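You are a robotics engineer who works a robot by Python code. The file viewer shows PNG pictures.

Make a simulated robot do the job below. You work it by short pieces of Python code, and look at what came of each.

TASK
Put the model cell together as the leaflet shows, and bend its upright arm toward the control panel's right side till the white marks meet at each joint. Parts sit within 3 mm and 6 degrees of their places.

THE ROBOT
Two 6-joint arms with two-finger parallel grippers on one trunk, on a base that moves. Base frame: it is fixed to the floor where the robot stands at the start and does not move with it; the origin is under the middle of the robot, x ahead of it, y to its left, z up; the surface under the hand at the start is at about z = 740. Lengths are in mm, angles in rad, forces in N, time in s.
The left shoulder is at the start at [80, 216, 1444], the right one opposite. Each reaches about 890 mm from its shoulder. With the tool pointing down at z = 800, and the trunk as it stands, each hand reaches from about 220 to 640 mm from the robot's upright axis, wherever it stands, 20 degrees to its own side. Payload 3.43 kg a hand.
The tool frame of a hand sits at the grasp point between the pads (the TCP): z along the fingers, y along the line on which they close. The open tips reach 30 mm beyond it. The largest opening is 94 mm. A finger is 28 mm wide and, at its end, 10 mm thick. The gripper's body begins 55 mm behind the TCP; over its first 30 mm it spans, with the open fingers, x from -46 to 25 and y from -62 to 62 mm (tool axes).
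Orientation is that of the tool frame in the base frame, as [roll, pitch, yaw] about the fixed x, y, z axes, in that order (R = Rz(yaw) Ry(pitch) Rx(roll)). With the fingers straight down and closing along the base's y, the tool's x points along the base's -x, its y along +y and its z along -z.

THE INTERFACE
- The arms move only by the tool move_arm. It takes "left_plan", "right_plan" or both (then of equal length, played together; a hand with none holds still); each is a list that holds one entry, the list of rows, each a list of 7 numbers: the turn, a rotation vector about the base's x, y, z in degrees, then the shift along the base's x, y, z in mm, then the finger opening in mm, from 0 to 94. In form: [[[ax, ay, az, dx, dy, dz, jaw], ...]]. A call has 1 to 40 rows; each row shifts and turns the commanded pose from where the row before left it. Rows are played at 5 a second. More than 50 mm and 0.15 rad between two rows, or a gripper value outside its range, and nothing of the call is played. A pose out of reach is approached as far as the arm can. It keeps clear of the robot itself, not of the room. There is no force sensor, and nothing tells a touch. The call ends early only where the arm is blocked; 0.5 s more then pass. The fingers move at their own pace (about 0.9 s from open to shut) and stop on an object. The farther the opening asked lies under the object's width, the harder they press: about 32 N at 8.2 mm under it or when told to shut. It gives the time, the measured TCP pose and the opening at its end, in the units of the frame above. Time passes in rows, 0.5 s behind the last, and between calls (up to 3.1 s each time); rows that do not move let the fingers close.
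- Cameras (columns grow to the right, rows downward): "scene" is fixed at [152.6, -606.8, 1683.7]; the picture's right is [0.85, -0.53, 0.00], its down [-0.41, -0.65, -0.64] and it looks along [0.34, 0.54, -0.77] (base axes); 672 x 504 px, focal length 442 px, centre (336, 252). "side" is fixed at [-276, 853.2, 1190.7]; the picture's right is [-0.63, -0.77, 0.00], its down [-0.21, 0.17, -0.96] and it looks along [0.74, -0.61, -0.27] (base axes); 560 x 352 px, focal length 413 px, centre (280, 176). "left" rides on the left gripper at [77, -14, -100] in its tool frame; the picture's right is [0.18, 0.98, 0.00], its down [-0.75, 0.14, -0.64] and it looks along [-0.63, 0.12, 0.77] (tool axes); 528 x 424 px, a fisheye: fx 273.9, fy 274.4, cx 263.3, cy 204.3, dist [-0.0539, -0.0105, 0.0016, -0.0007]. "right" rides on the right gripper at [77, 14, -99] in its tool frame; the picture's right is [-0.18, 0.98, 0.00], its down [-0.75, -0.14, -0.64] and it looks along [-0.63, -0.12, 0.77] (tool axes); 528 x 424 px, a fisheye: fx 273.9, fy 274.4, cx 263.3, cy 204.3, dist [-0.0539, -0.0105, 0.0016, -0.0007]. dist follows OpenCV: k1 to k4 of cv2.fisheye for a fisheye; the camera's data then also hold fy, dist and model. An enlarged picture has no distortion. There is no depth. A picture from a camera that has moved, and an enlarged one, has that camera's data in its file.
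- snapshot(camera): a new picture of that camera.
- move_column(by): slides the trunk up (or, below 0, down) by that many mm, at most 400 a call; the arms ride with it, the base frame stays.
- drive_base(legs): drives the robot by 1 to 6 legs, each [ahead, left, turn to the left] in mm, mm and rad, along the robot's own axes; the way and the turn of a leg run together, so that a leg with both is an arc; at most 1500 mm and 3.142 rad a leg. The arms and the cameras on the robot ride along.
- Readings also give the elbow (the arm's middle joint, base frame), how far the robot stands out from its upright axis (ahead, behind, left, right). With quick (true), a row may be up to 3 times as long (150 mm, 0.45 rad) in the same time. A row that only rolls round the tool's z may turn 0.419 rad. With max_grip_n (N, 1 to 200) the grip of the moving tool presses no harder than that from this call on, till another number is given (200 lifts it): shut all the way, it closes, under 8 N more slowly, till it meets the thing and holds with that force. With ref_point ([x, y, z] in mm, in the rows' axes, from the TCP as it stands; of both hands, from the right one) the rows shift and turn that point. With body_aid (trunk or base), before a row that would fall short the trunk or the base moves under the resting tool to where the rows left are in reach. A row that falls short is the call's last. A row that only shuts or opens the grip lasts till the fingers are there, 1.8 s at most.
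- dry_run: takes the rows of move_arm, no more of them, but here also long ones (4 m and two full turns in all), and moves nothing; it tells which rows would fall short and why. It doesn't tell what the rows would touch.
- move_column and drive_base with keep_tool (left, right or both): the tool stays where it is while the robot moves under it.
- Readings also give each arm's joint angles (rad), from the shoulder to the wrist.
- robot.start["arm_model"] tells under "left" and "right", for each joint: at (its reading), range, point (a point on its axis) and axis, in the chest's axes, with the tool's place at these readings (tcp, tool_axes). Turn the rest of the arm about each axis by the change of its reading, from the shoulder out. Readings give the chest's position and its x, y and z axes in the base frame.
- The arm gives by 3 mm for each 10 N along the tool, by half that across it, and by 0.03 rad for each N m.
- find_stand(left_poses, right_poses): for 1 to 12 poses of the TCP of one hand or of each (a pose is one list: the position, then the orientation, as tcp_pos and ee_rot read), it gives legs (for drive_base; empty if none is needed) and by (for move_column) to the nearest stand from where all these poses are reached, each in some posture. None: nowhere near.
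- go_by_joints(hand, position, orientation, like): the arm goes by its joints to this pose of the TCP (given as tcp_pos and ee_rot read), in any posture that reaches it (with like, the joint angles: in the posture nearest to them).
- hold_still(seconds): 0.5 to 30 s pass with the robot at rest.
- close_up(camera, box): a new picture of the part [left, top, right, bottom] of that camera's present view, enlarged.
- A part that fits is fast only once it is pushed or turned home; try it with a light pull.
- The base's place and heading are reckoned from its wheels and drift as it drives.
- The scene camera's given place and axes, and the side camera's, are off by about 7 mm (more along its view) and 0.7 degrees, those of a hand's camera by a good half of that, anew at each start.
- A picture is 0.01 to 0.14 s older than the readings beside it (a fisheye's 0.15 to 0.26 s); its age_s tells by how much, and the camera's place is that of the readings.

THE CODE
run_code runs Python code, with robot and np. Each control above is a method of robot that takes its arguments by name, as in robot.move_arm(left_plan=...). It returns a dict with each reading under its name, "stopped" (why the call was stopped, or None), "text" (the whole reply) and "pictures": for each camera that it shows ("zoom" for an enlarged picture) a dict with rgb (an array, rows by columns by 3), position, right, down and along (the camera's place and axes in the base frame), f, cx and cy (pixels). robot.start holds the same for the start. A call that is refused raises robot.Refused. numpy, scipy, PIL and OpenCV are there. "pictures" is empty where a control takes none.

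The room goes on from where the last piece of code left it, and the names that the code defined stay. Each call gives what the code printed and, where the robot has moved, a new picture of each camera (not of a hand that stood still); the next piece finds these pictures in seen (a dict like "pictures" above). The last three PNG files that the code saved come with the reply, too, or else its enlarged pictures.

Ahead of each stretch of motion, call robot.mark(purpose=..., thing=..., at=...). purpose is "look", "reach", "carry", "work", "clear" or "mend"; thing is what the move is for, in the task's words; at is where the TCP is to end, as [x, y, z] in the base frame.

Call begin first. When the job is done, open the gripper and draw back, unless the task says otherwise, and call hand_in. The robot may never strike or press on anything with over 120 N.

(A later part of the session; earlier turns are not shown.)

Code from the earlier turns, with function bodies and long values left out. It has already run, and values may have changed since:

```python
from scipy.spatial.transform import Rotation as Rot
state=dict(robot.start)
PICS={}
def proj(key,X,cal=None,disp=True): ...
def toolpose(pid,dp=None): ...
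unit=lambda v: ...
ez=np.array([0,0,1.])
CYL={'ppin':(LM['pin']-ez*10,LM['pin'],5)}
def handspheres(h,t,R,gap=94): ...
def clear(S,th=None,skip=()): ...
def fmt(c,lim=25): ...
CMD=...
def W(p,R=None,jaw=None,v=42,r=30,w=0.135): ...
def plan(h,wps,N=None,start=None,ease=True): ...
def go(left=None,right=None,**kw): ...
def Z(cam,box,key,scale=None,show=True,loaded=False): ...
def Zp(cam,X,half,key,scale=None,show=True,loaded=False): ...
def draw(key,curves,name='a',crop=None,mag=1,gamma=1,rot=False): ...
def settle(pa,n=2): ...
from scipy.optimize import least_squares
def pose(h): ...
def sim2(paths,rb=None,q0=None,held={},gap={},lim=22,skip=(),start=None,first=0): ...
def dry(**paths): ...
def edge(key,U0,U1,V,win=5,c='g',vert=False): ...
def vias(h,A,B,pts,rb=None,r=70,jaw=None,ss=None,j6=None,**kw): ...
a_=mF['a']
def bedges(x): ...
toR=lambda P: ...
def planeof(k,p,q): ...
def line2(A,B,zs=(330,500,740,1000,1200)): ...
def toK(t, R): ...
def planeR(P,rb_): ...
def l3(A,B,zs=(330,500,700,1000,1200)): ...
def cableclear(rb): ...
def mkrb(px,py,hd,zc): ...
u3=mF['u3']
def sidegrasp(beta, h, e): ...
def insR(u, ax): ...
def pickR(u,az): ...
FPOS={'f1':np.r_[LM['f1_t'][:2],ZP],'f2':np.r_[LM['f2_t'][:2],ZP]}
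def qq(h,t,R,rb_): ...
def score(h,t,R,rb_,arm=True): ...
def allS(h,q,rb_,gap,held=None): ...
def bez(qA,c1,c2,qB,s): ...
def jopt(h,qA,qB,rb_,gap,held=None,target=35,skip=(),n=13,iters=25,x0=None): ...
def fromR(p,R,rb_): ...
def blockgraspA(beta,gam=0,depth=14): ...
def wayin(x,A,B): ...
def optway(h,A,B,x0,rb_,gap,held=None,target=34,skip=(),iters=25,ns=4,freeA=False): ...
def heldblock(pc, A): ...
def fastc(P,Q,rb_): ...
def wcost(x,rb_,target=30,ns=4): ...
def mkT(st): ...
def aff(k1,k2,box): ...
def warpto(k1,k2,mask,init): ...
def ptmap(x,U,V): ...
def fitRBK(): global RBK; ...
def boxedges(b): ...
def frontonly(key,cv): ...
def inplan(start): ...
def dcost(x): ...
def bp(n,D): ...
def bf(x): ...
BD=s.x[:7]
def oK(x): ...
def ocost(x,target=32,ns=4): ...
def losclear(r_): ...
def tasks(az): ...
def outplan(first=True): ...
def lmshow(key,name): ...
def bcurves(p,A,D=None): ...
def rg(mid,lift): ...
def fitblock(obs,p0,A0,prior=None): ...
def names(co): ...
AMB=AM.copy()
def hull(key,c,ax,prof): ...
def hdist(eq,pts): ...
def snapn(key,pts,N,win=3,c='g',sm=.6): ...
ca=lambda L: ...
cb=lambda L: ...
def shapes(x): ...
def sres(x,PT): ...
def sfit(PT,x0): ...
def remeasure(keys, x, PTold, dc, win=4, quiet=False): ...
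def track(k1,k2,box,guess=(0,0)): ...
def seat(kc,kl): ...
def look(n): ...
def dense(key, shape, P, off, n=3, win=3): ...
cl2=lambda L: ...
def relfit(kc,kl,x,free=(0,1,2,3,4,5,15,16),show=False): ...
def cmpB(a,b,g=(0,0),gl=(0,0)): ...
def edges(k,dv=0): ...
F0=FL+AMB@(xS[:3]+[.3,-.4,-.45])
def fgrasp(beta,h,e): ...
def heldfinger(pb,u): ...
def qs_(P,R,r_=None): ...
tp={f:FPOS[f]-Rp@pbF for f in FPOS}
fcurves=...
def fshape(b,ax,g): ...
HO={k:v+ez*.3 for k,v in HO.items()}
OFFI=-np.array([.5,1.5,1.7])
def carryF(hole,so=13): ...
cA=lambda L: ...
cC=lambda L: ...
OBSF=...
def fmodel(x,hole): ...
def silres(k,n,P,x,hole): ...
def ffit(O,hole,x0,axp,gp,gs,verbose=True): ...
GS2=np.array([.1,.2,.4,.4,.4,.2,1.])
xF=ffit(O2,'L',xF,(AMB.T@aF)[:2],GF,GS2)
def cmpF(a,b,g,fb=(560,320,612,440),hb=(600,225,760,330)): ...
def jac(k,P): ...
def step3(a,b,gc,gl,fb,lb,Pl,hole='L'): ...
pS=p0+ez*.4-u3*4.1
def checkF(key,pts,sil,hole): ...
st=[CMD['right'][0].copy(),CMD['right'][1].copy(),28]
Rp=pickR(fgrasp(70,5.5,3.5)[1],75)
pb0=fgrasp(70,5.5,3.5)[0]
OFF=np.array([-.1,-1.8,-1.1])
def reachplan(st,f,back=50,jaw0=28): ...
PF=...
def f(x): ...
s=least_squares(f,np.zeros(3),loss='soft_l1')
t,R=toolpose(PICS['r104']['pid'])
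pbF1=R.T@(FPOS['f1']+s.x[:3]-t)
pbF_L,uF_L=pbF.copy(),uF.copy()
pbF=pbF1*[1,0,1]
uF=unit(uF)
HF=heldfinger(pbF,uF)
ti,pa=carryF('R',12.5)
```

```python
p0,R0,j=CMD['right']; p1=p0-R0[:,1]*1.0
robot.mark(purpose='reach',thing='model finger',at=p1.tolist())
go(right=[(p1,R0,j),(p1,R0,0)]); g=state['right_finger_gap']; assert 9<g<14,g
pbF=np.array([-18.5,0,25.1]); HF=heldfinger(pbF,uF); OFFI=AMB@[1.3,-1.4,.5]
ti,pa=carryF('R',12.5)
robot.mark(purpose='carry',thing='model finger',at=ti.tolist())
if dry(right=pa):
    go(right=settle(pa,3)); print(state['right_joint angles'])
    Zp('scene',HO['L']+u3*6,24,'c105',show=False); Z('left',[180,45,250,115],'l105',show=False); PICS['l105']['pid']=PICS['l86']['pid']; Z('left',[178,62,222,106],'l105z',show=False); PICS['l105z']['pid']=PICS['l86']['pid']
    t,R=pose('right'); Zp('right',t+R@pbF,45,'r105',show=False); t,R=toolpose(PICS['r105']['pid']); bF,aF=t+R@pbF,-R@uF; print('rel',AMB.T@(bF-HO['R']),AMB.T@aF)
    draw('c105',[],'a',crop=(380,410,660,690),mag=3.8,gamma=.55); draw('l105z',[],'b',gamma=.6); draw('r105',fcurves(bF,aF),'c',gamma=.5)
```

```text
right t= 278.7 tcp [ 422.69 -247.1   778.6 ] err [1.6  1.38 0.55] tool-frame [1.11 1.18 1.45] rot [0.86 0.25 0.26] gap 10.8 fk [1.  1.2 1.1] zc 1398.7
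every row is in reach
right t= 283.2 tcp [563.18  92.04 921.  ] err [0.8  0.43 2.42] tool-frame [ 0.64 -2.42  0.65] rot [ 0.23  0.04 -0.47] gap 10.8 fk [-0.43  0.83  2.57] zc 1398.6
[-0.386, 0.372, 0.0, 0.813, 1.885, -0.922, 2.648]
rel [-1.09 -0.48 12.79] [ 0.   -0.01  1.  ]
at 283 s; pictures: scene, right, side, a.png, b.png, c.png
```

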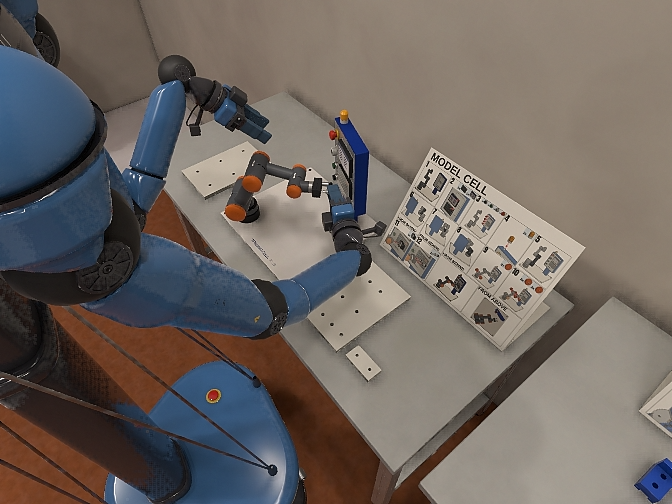

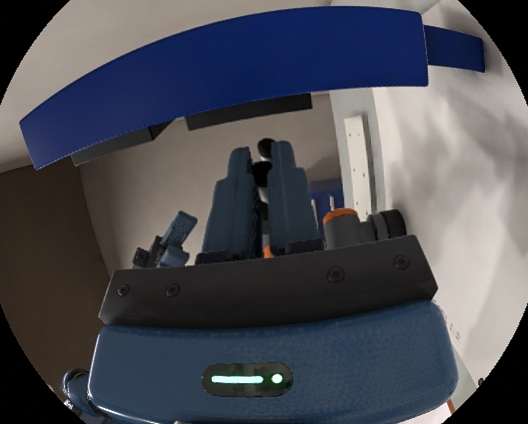

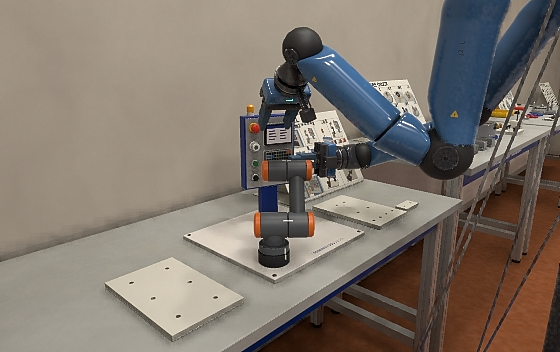

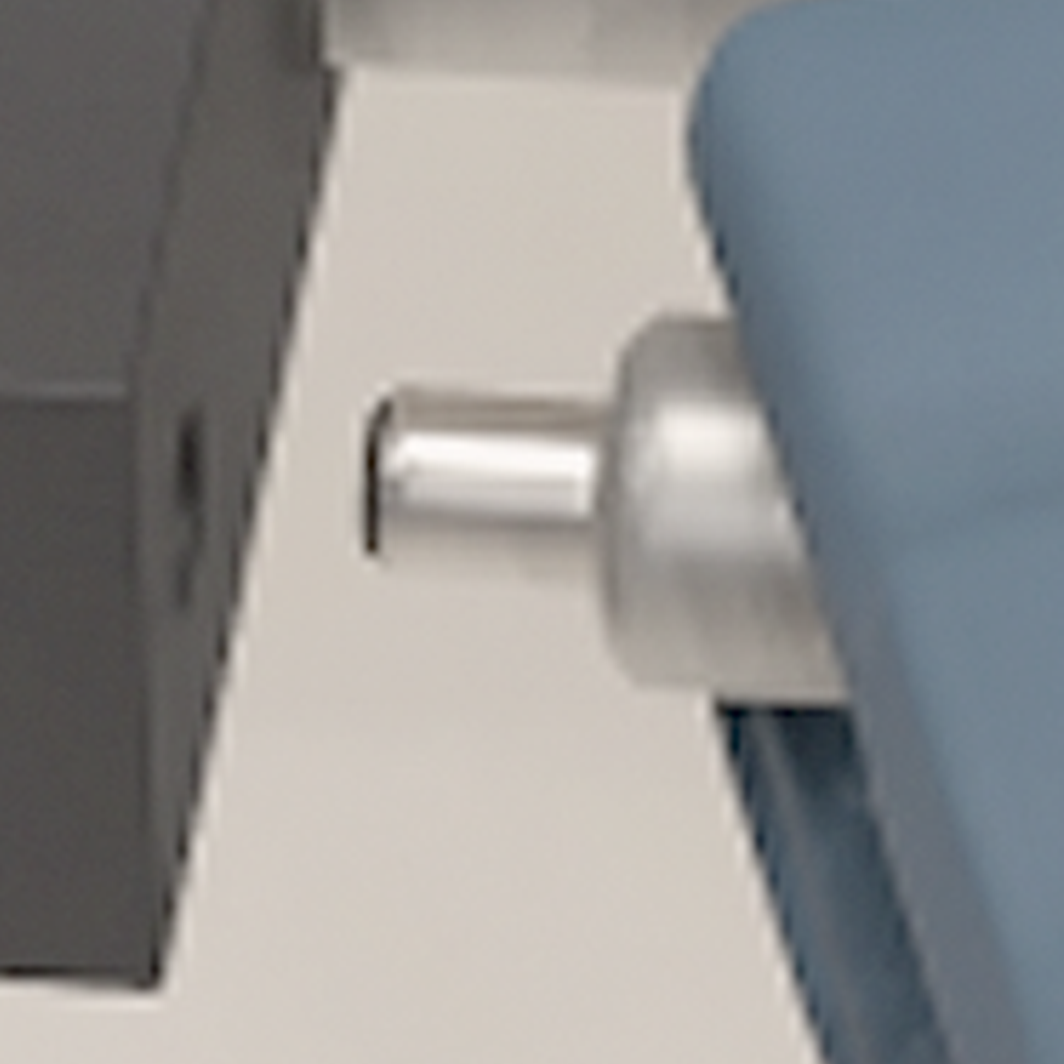

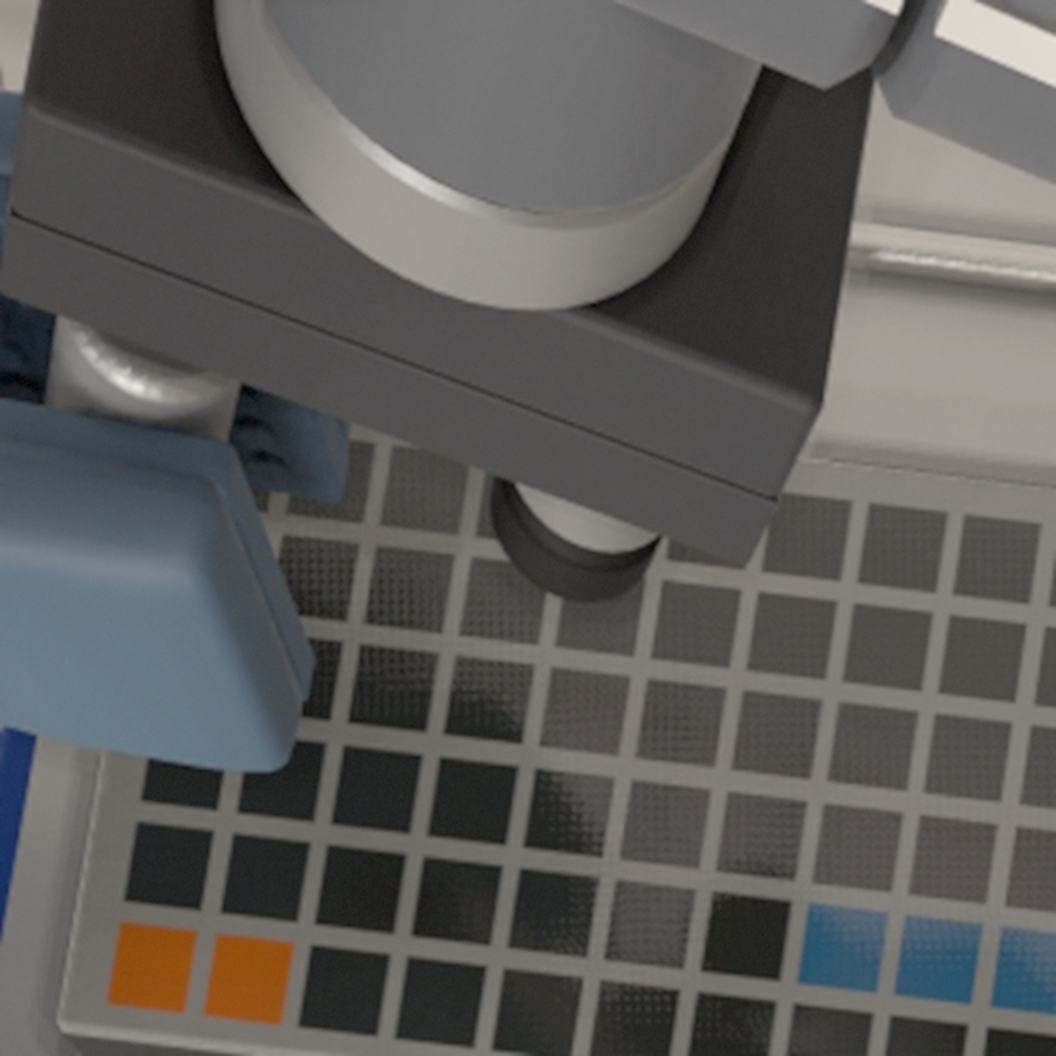

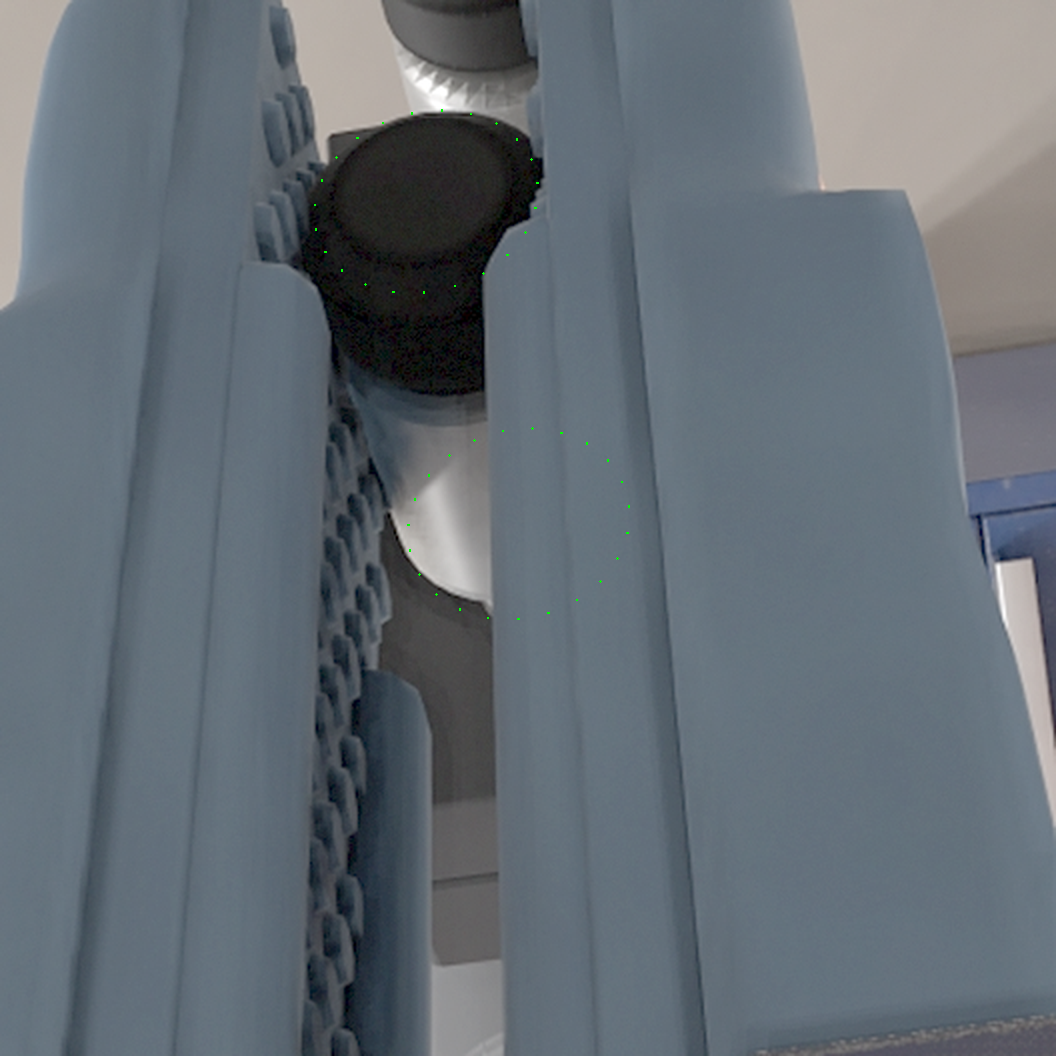

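```python
cA2=lambda L:np.array(L,float)/3.8+[380,410]; shc=track('c99','c105',(235,230,440,680)); print(shc)
O3={'pts':{'c105':{n:v+shc for n,v in OBSF['pts']['c99'].items()},'r105':{'tNL':np.array([328,135.]),'bNR':np.array([437,965.])}},
 'sil':{('c105','peg'):cA2([(440,386),(520,392),(590,397),(367,430),(363,480),(364,535),(450,574),(580,582)]),
        ('c105','body'):cA2([(680,314),(720,316),(612,390),(598,480),(598,590),(612,660),(670,689),(760,704),(830,708)]),
        ('l105z','body'):np.array([(55,325),(51,360),(46,398),(241,390),(236,412),(230,434)],float),
        ('l105z','blk'):np.array([(866,110),(848,250),(830,370),(812,425),(785,478),(42,15),(30,75),(18,150),(8,230),(30,303),(110,337),(200,371),(300,406),(420,450),(580,508),(700,548)],float),
        ('l105z','col'):np.array([(218,40),(245,125),(300,203),(400,274),(520,309),(620,293),(690,232),(728,150)],float),
        ('r105','body'):np.array([(392,518),(412,560),(445,590),(480,602),(372,455)],float),
        ('r105','tip'):np.array([(308,215),(335,158),(400,119),(450,112),(510,128),(335,335)],float)}}
x0=xF.copy(); x0[6:9]=[-1,-.5,13]; x0[14:17]=0
xR=ffit(O3,'R',x0,(AMB.T@aF)[:2],xF[17:24],GS2*.5)
O4={'pts':O3['pts'],'sil':{k:snapn(k[0],P,silres(*k,P,xR,'R')[1],2.5) for k,P in O3['sil'].items()}}
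xR=ffit(O4,'R',xR,(AMB.T@aF)[:2],xF[17:24],GS2*.5)
```

```text
[-0.04  2.03]
base rel [-1.08  0.48 14.06] +- [0.19 0.15 0.13] tilt deg [ 1.57 -0.82] peg tip [-1.3  0.6] block [ 0.41 -0.3   0.94] [-0.72 -0.66 -0.21]
geom [ 5.98  5.81 27.18  1.02  2.02  2.92  7.9 ] cams [-1.15  1.58  0.63 -0.99 -0.07 -0.06]
{('c105', 'peg'): array([ 0.2,  0.4,  0.6,  0.4, -0.1, -0.3, -0.1, -0.9]), ('c105', 'body'): array([-1.3, -0.9,  0.1,  0.7, -0.6, -0.2, -0.5,  1.4,  0.9]), ('l105z', 'body'): array([ 2.9,  0.8, -0.8,  0.2,  0.9,  0.7]), ('l105z', 'blk'): array([-1.3,  1.8,  1.8, -0.3, -2.4, -1.8, -0.4,  0.9,  0.7, -3.2,  1.5,  2.9,  1.7,  2.2,  2.3, -1. ]), ('l105z', 'col'): array([-2.2,  0.3,  0.7, -3.6, -3.1, -1.3, -1. ,  1.3]), ('r105', 'body'): array([ 0.8, -1. ,  0.2,  0.5, -0.7]), ('r105', 'tip'): array([-2.1,  1.6,  0.9,  0.1, -2.4,  0. ])} [-1.4  3.1 -2.6  0.2  0.7 -0.1  0.5  0.6  0.7  2.3 -2.3  2.1 -3.5  0.1 -0.3  1.3 -2.9  0.4]
base rel [-0.99  0.47 14.13] +- [0.17 0.14 0.13] tilt deg [ 1.75 -0.6 ] peg tip [-1.23  0.56] block [ 0.49 -0.31  0.92] [-0.79 -0.9  -0.25]
geom [ 5.95  5.87 27.13  1.09  2.07  2.88  7.96] cams [-1.58  1.88  0.92 -0.95 -0.14 -0.03]
{('c105', 'peg'): array([ 0.1, -0.1,  0.5,  0.6, -0.3, -0.2, -0.5,  0.1]), ('c105', 'body'): array([-0.8, -0.8, -0.1,  2.2, -0.7, -0.2, -0.3,  0.7, -0.2]), ('l105z', 'body'): array([ 1.2,  0.4, -0.2,  0.1,  0.8,  0.5]), ('l105z', 'blk'): array([-0. ,  0.6, -0.1,  0.7, -0.9, -0.8,  0.2, -0.1,  1.3, -0.8,  1.3,  5.4,  0.6,  2.3,  0.6,  0.3]), ('l105z', 'col'): array([-3.4, -1. , -0.1, -1. , -1.4, -1.2, -1.5, -0.1]), ('r105', 'body'): array([ 0.2, -0.3, -0.1,  0.2,  0.3]), ('r105', 'tip'): array([-4. ,  0.1,  1. ,  0.5, -0.9,  0.5])} [-1.8  3.3 -3.   0.1  1.  -0.4  0.5  0.7  0.8  2.7 -2.9  2.6 -4.2  0.3 -0.4  1.2 -3.2  0.5]
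at 283 s; pictures: none, as the robot has not moved
```

```python
p0,R0,_=CMD['right']; lat=AMB@[1.0,-.15,0]
robot.mark(purpose='work',thing='model finger',at=(p0+lat-u3*14.1).tolist())
go(right=[(p0+lat*.8-u3*2.5,R0,0)]+[(p0+lat-u3*5.3,R0,0)]*3)
def lookR(n):
    Zp('scene',HO['L']+u3*6,24,f'c{n}',show=False); Z('left',[180,45,250,115],f'l{n}',show=False); PICS[f'l{n}']['pid']=PICS['l86']['pid']
lookR(106); PlR=HO['R']+u3*28+ez*14
def stepR(a,b,gc,gl,fb=(535,485,580,600)):
    bl=track('c'+a,'c'+b,(235,230,410,680)); f_=track('c'+a,'c'+b,fb,gc); ll=track('l'+a,'l'+b,(440,450,600,560)); hl=track('l'+a,'l'+b,(10,560,170,730),gl)
    J=np.r_[jac('c'+a,HO['R']+u3*10),jac('l'+a,PlR)]; y=np.r_[f_-bl,hl-ll]; d=np.linalg.lstsq(J,y,rcond=None)[0]; print('step',d,'res',J@d-y,'block px',bl,ll); print('base now',xR[6:9]+d,'tip',xR[6:8]-xR[9:11]*8+d[:2]); return d
draw('c106',[],'a',crop=(380,450,600,650),mag=4.5,gamma=.5); draw('l106',[],'b',gamma=.7)
d=stepR('105','106',(-42,4),(8,-42))
```

```text
right t= 284.1 tcp [558.99  94.28 918.7 ] err [ 0.91 -0.44  1.15] tool-frame [ 1.   -1.15 -0.14] rot [ 0.23  0.04 -0.47] gap 10.8 fk [0.08 0.87 1.73] zc 1398.6
step [ 2.78 -0.   -5.12] res [-0.25  0.58  0.19  0.39] block px [0.01 0.  ] [-1.28  0.03]
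base now [1.79 0.47 9.01] tip [1.55 0.55]
at 284 s; pictures: scene, right, side, a.png, b.png
```

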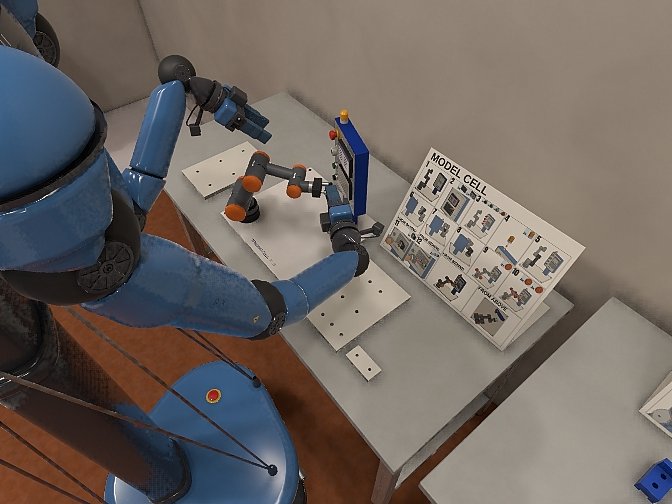

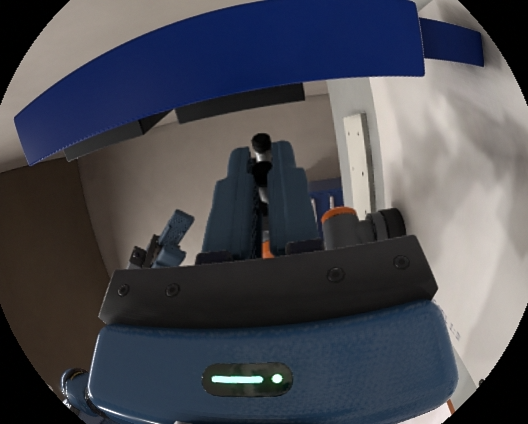

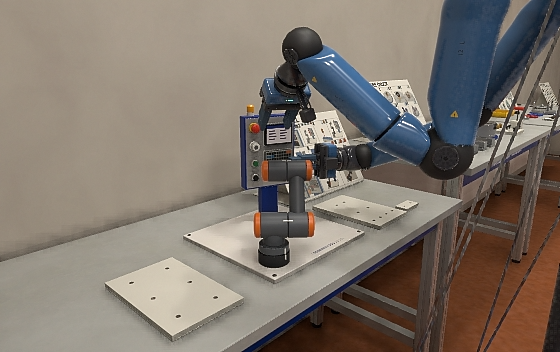

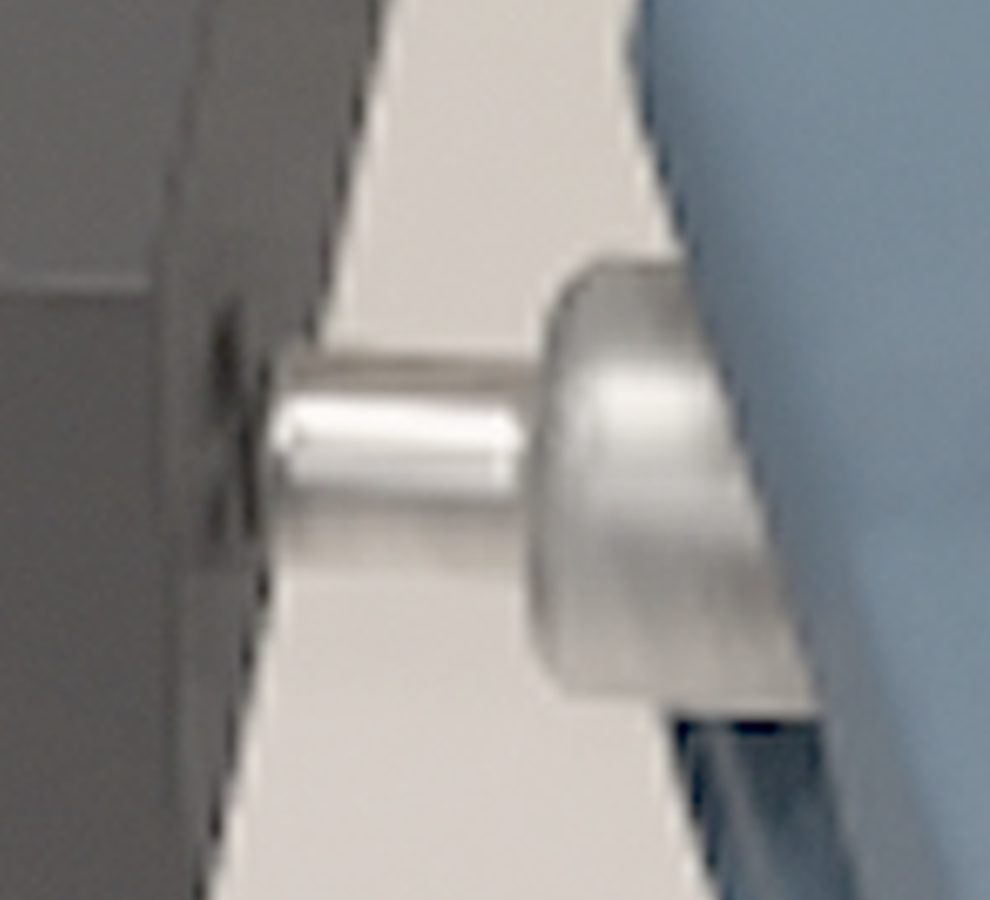

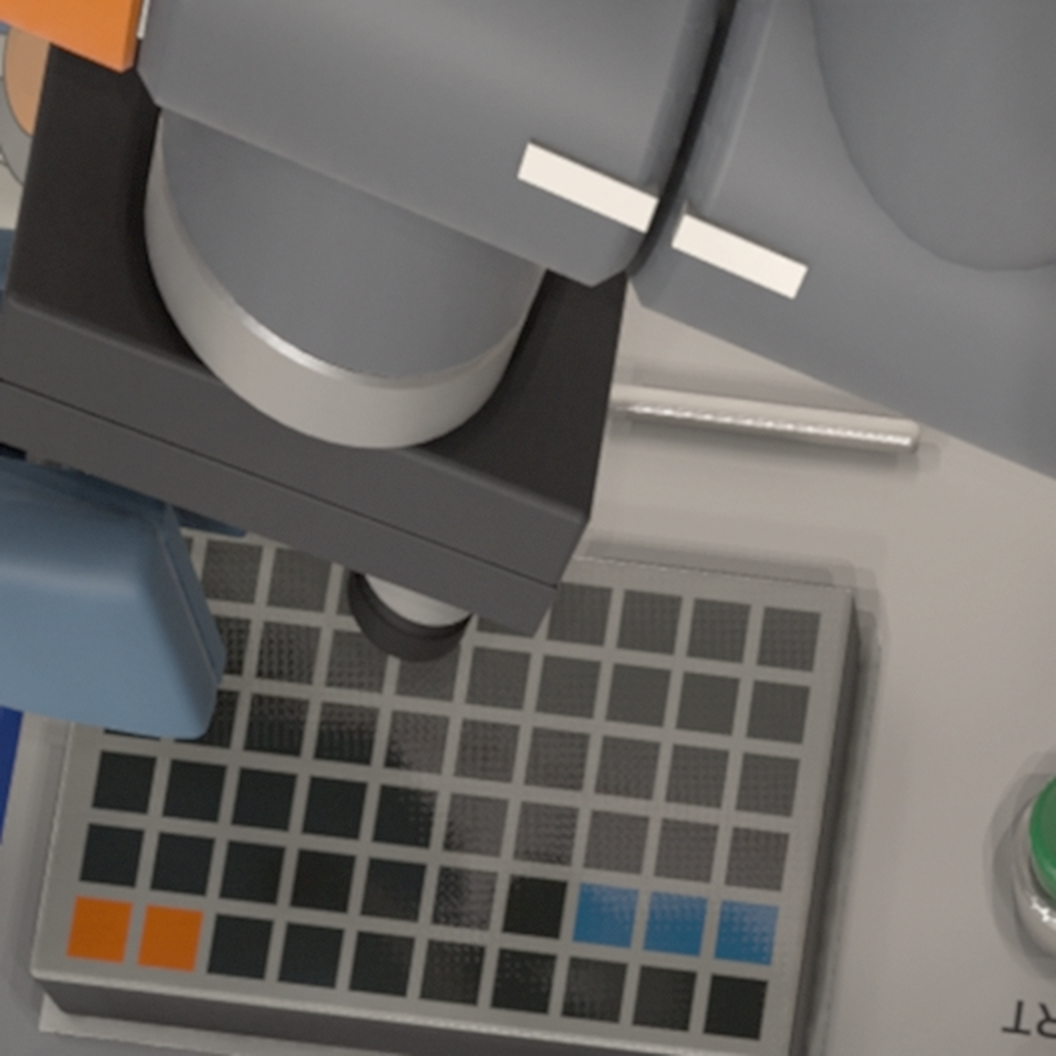

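```python
p0,R0,_=CMD['right']; lat=AMB@[-1.5,-.4,0]
go(right=[(p0+lat,R0,0)]*3)
lookR(107); draw('c107',[],'a',crop=(380,450,600,650),mag=4.5,gamma=.5)
d=stepR('105','107',(-42,4),(6,-48))
```

```text
right t= 284.8 tcp [560.31  96.67 919.1 ] err [2.48 2.27 0.05] tool-frame [ 1.66 -0.05  2.92] rot [ 0.23  0.04 -0.47] gap 10.8 fk [0.68 0.21 1.29] zc 1398.6
step [ 1.23  0.07 -4.99] res [-0.2   0.46  0.15  0.31] block px [0.01 0.01] [-1.38 -0.04]
base now [0.24 0.54 9.13] tip [-0.    0.63]
at 285 s; pictures: scene, side, a.png
```

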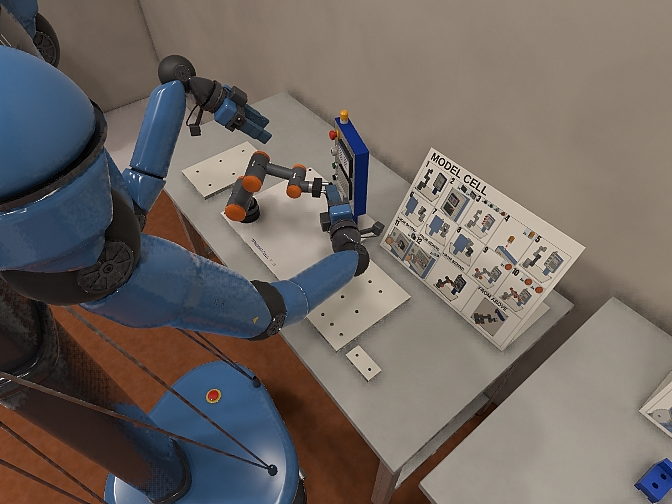

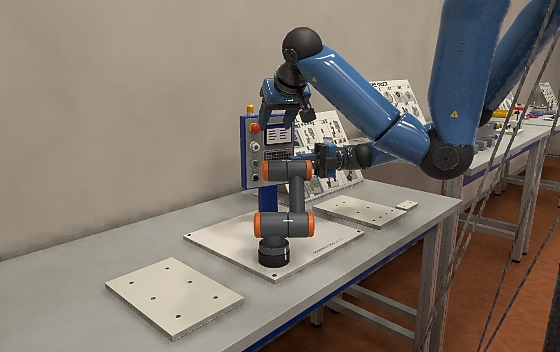

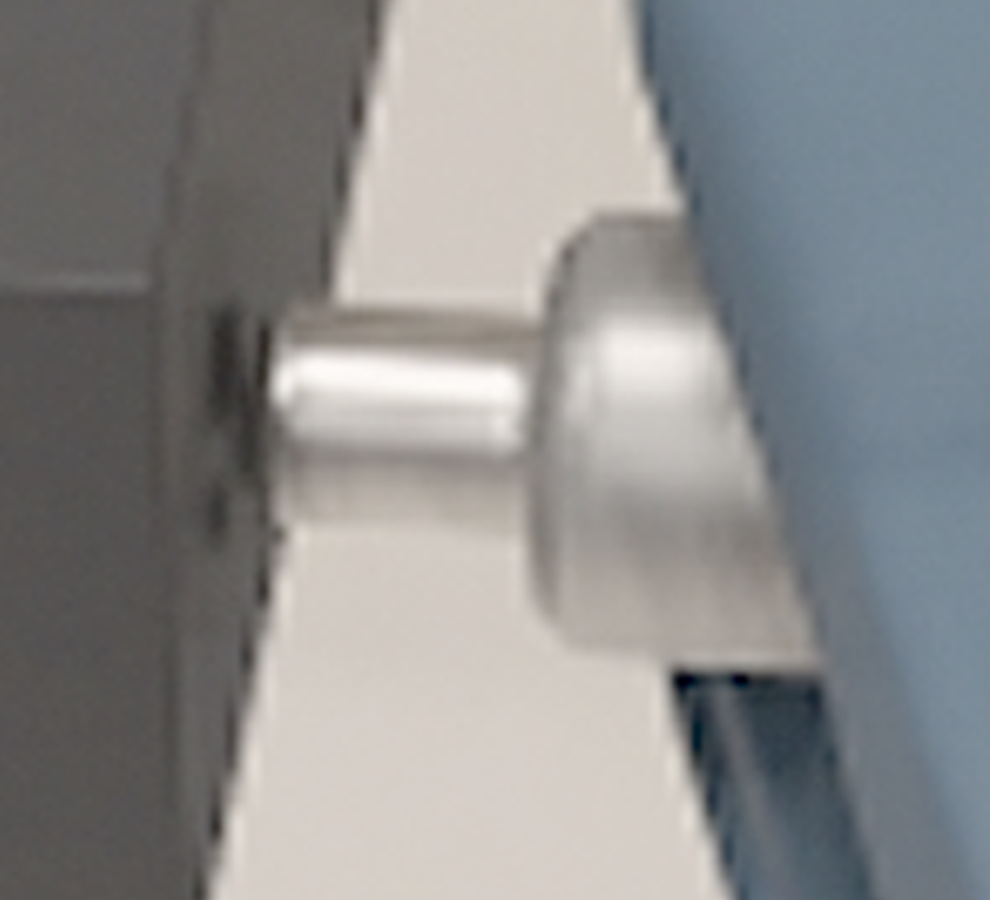

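```python
p0,R0,_=CMD['right']; lat=AMB@[0,-.5,0]
go(right=[(p0+lat-u3*1.2,R0,0)]+[(p0+lat-u3*4.0,R0,0)]*3)
lookR(108); draw('c108',[],'a',crop=(380,450,600,650),mag=4.5,gamma=.5)
d=stepR('105','108',(-74,2),(12,-78))
```

```text
right t= 285.7 tcp [557.7   94.79 920.  ] err [ 3.34 -1.65  0.97] tool-frame [ 3.69 -0.95 -0.54] rot [ 0.28  0.2  -0.81] gap 10.8 fk [ 1.63 -0.56  3.39] zc 1399.5
step [ 0.43 -1.03 -6.06] res [-0.17  0.39  0.13  0.26] block px [-0.11  0.44] [ 2.85 -3.04]
base now [-0.56 -0.56  8.06] tip [-0.81 -0.47]
at 286 s; pictures: scene, side, a.png
```

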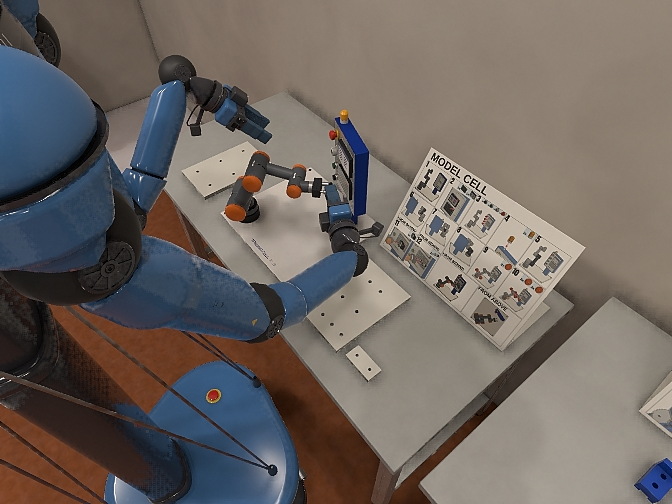

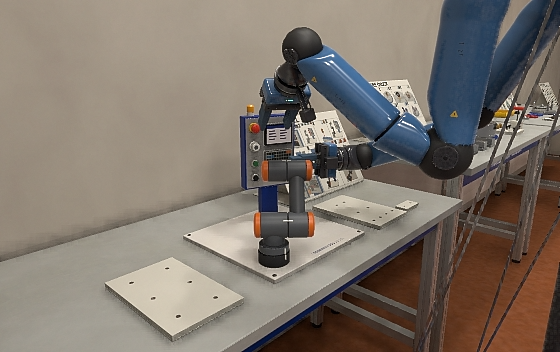

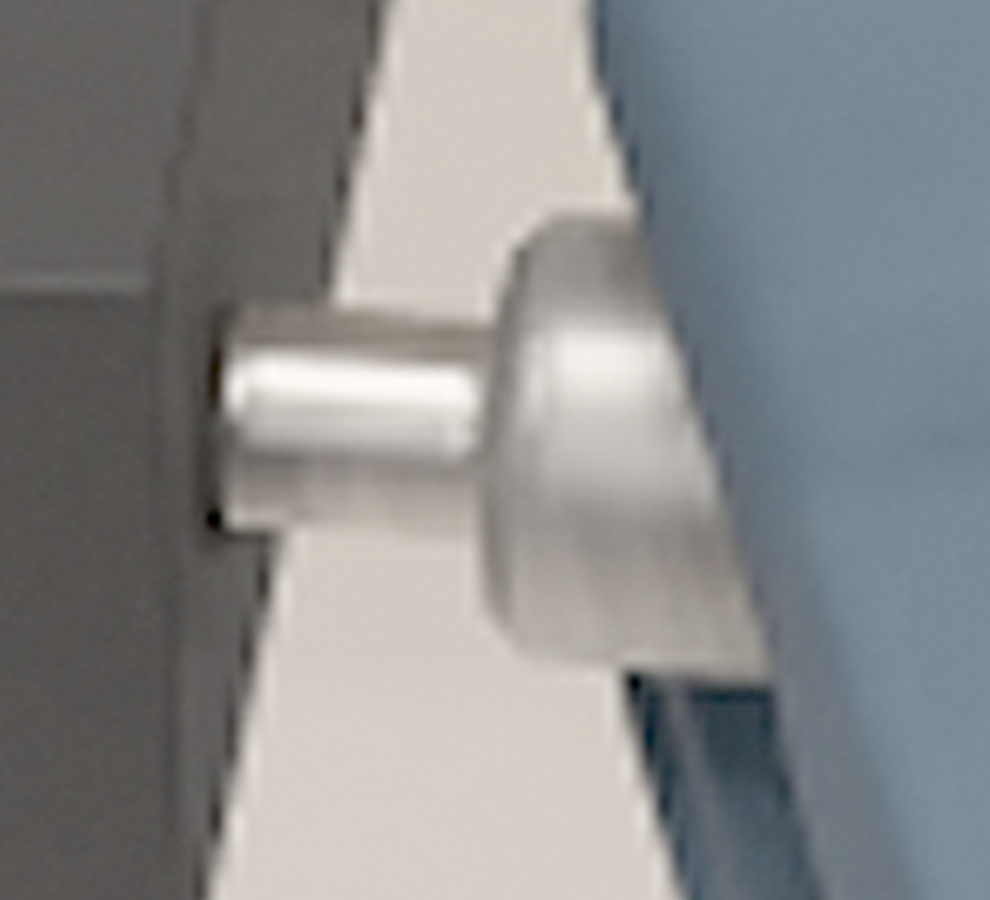

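```python
t,R=pose('right'); Zp('right',t+R@pbF,45,'r108',show=False); Zp('right',t+R@(pbF-uF*12),75,'r108w',show=False)
draw('r108',[],'a',gamma=.5); draw('r108w',[],'b',gamma=.5); draw('l108',[],'c',gamma=.6)
print('part in hand',track('r105','r108',(380,380,490,615)),track('r105','r108',(300,170,480,400)),'pad',track('r105','r108',(100,240,330,700)))
```

```text
part in hand [ 0.33 -0.16] [0.07 0.37] pad [-0.17 -0.27]
at 286 s; pictures: a.png, b.png, c.png
```

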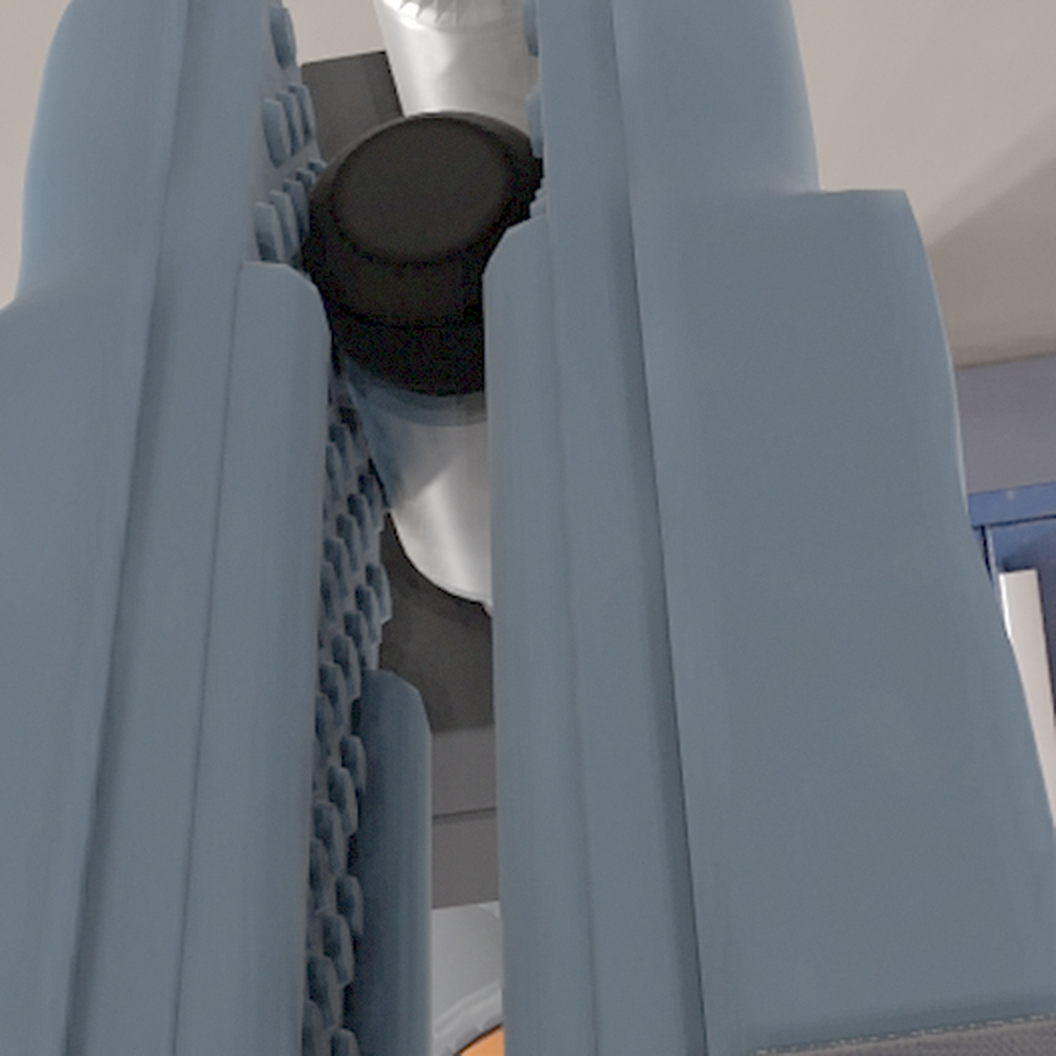

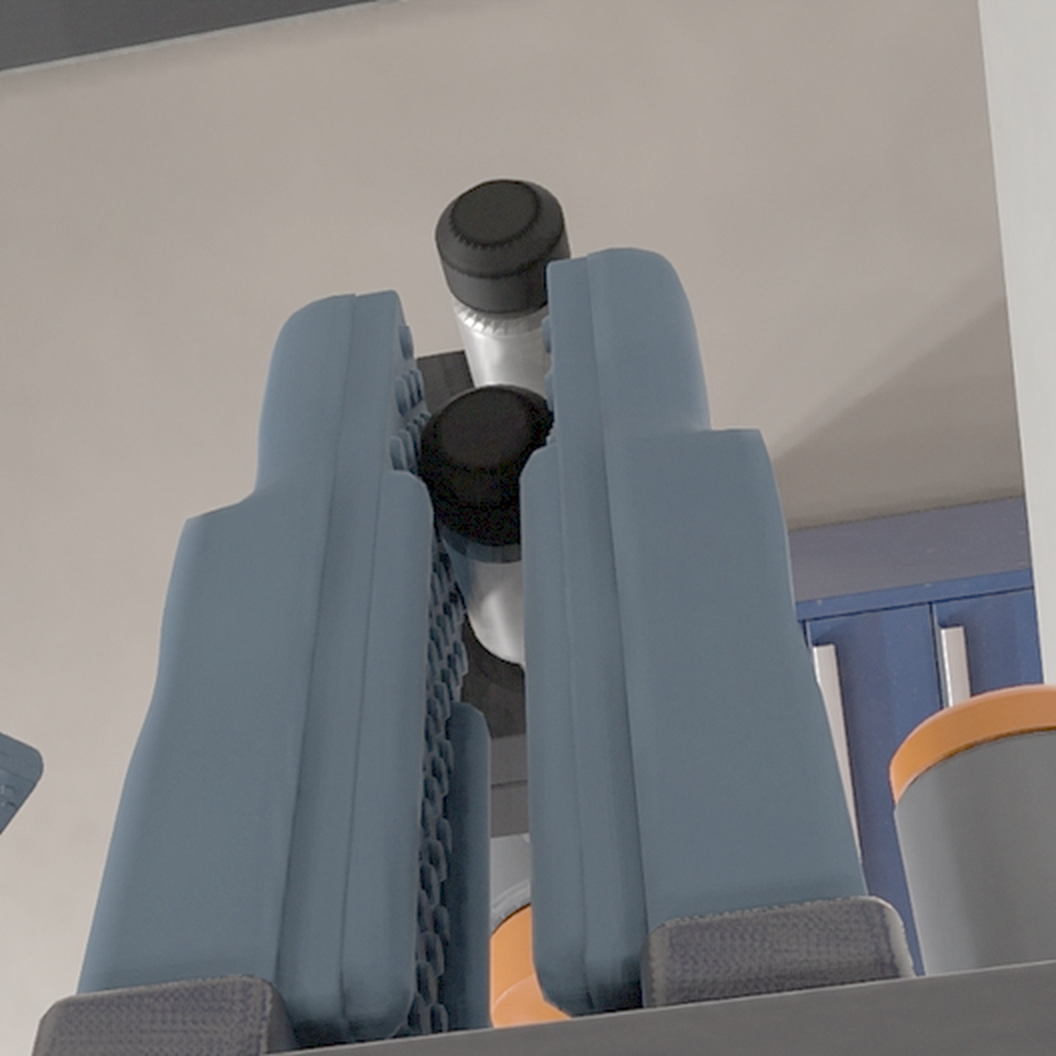

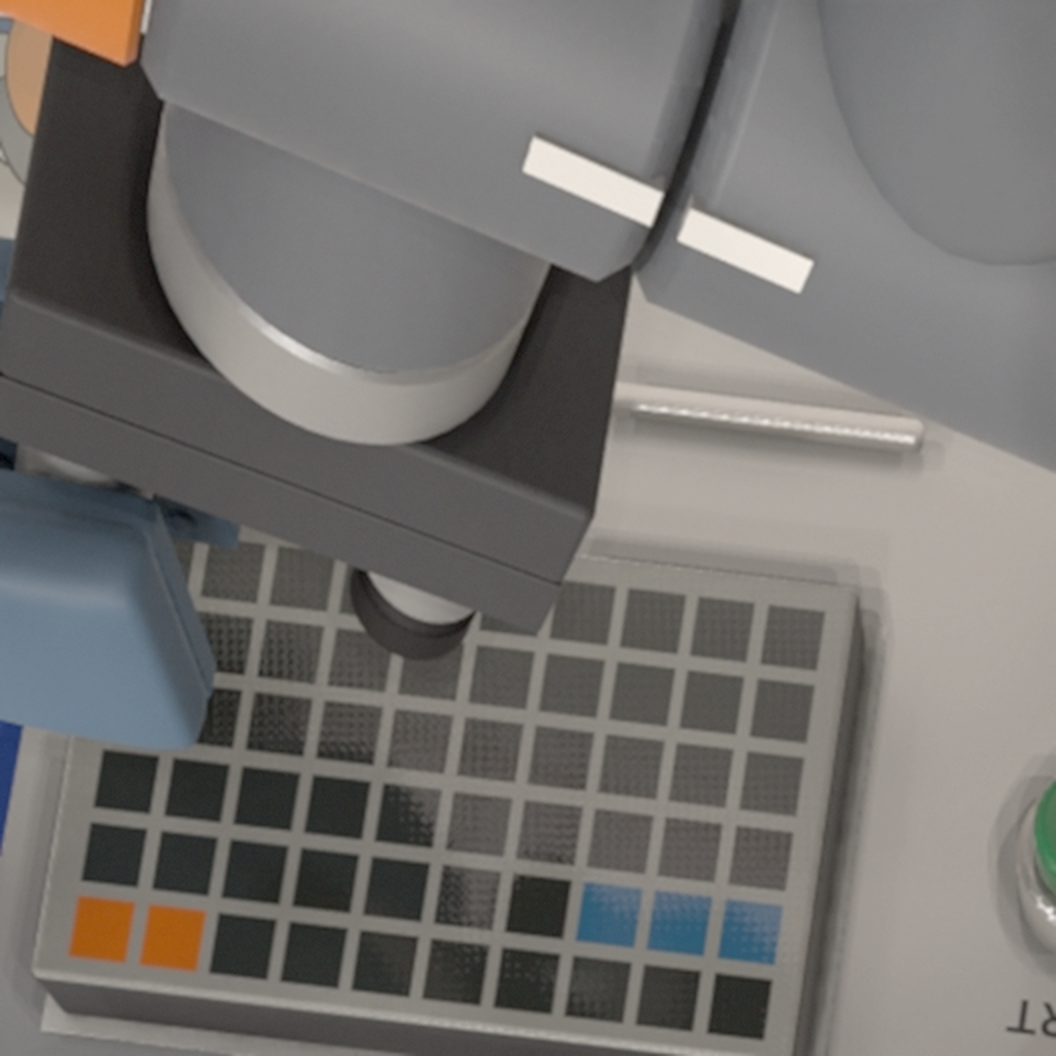

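```python
def linedist(key,P0_,P1_,pts):
    a,b=proj(key,np.array([P0_,P1_])); n_=unit(np.array([b[1]-a[1],a[0]-b[0]])); return (np.array(pts,float)-a)@n_
def rfit(k,kw,lines,held,mount,gap,x0=None):
    G=xR[17:24]
    def f(x):
        A=Rot.from_rotvec(x[3:6]).as_matrix()@AMB; F=F0+AMB@x[:3]; P=lambda n:F+A@bp(n,BD); b=P('hR')+A@x[6:9]; ax=unit(A@np.r_[x[9:11],1]); r=[]
        for (n0,n1),pts in lines.items(): r+=list(linedist(k,P(n0),P(n1),pts)/1.5)
        sh=fshape(b,ax,G)
        for n,pts in held.items(): r+=list(hdist(hull(k,*sh[n]),pts)[0]/1.2)
        sh=fshape(P('hL'),A[:,2],G)
        for (kk,n),pts in mount.items(): r+=list(hdist(hull(kk,*sh[n]),pts)[0]/1.2)
        t,R=toolpose(PICS[k]['pid'])
        return np.r_[r,x[:3]/3,x[3:6]/.008,(x[8]-gap)/.15,(ax-(-R@uF))/.012,(R.T@(b-t))[1]/.15]
    s=least_squares(f,np.r_[np.zeros(8),gap,0,0],loss='soft_l1',x_scale=[1,1,1,.01,.01,.01,1,1,1,.01,.01]); x=s.x; sd=np.sqrt(np.diag(np.linalg.pinv(s.jac.T@s.jac)))
    print('base',x[6:9],sd[6:9],'tilt',np.degrees(x[9:11]),'tip',x[6:8]-8*x[9:11],'block',x[:3],np.degrees(x[3:6])); print(s.fun.round(1)); return x
def vs(k,u,v,w=6): return [(u,edge(k,u-6,u+6,v,win=w))]
lines={('tNR','tFR'):vs('r108',465,728),('bNR','bFR'):vs('r108',465,904),('tNL','tFL'):vs('r108',320,61)+vs('r108',370,52)}
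held={n:O4['sil'][('r105',n)] for n in('body','tip')}
mt=np.array([(452,295),(440,260),(437,228),(460,195),(500,180),(540,190),(563,222),(569,245)],float); mb=np.array([(382,25),(392,70),(402,108)],float)
xq=rfit('r108','r108w',lines,held,{('r108w','tip'):mt,('r108','body'):mb},8.0)
```

```text
base [-1.29 -1.    8.02] [0.26 0.15 0.15] tilt [ 0.33 -0.78] tip [-1.33 -0.89] block [ 0.1  -0.37 -0.38] [0.11 0.15 0.16]
[ 0.   0.3 -0.2 -0.2  0.3 -0.3 -0.1  0.2  0.4 -3.4 -0.1  0.8  0.5 -0.5  0.8  0.5  0.4 -0.8  0.5  0.9 -2.  -0.   1.2 -2.   0.2  0.8  0.  -0.1 -0.1  0.2  0.3
  0.3  0.1 -0.  -0.  -0.5 -0.6]
at 286 s; pictures: none, as the robot has not moved
```

```python
p0,R0,_=CMD['right']; lat=AMB@[1.0,.7,0]
robot.mark(purpose='mend',thing='model finger',at=(p0+lat-u3*5).tolist())
go(right=[(p0+u3*2.6,R0,0)]+[(p0+lat+u3*2.6,R0,0)]*3)
lookR(109); draw('c109',[],'a',crop=(380,450,600,650),mag=4.5,gamma=.5)
d=stepR('105','109',(-50,2),(8,-55))
t,R=pose('right'); Zp('right',t+R@pbF,45,'r109',show=False); Zp('right',t+R@(pbF-uF*12),75,'r109w',show=False); draw('r109w',[],'b',gamma=.5)
print('mounted tip moved in hand picture',track('r108w','r109w',(425,165,545,320)))
```

```text
right t= 286.6 tcp [557.81  96.99 918.5 ] err [0.96 1.58 0.46] tool-frame [ 0.43 -0.46  1.8 ] rot [ 0.26  0.15 -0.41] gap 10.8 fk [-0.71  1.43  1.26] zc 1398.2
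step [ 2.17  0.27 -7.67] res [-0.53  1.21  0.4   0.82] block px [-0.    1.03] [-3.54  0.32]
base now [1.18 0.75 6.46] tip [0.93 0.83]
mounted tip moved in hand picture [-19.96  -1.8 ]
at 287 s; pictures: scene, side, a.png, b.png
```

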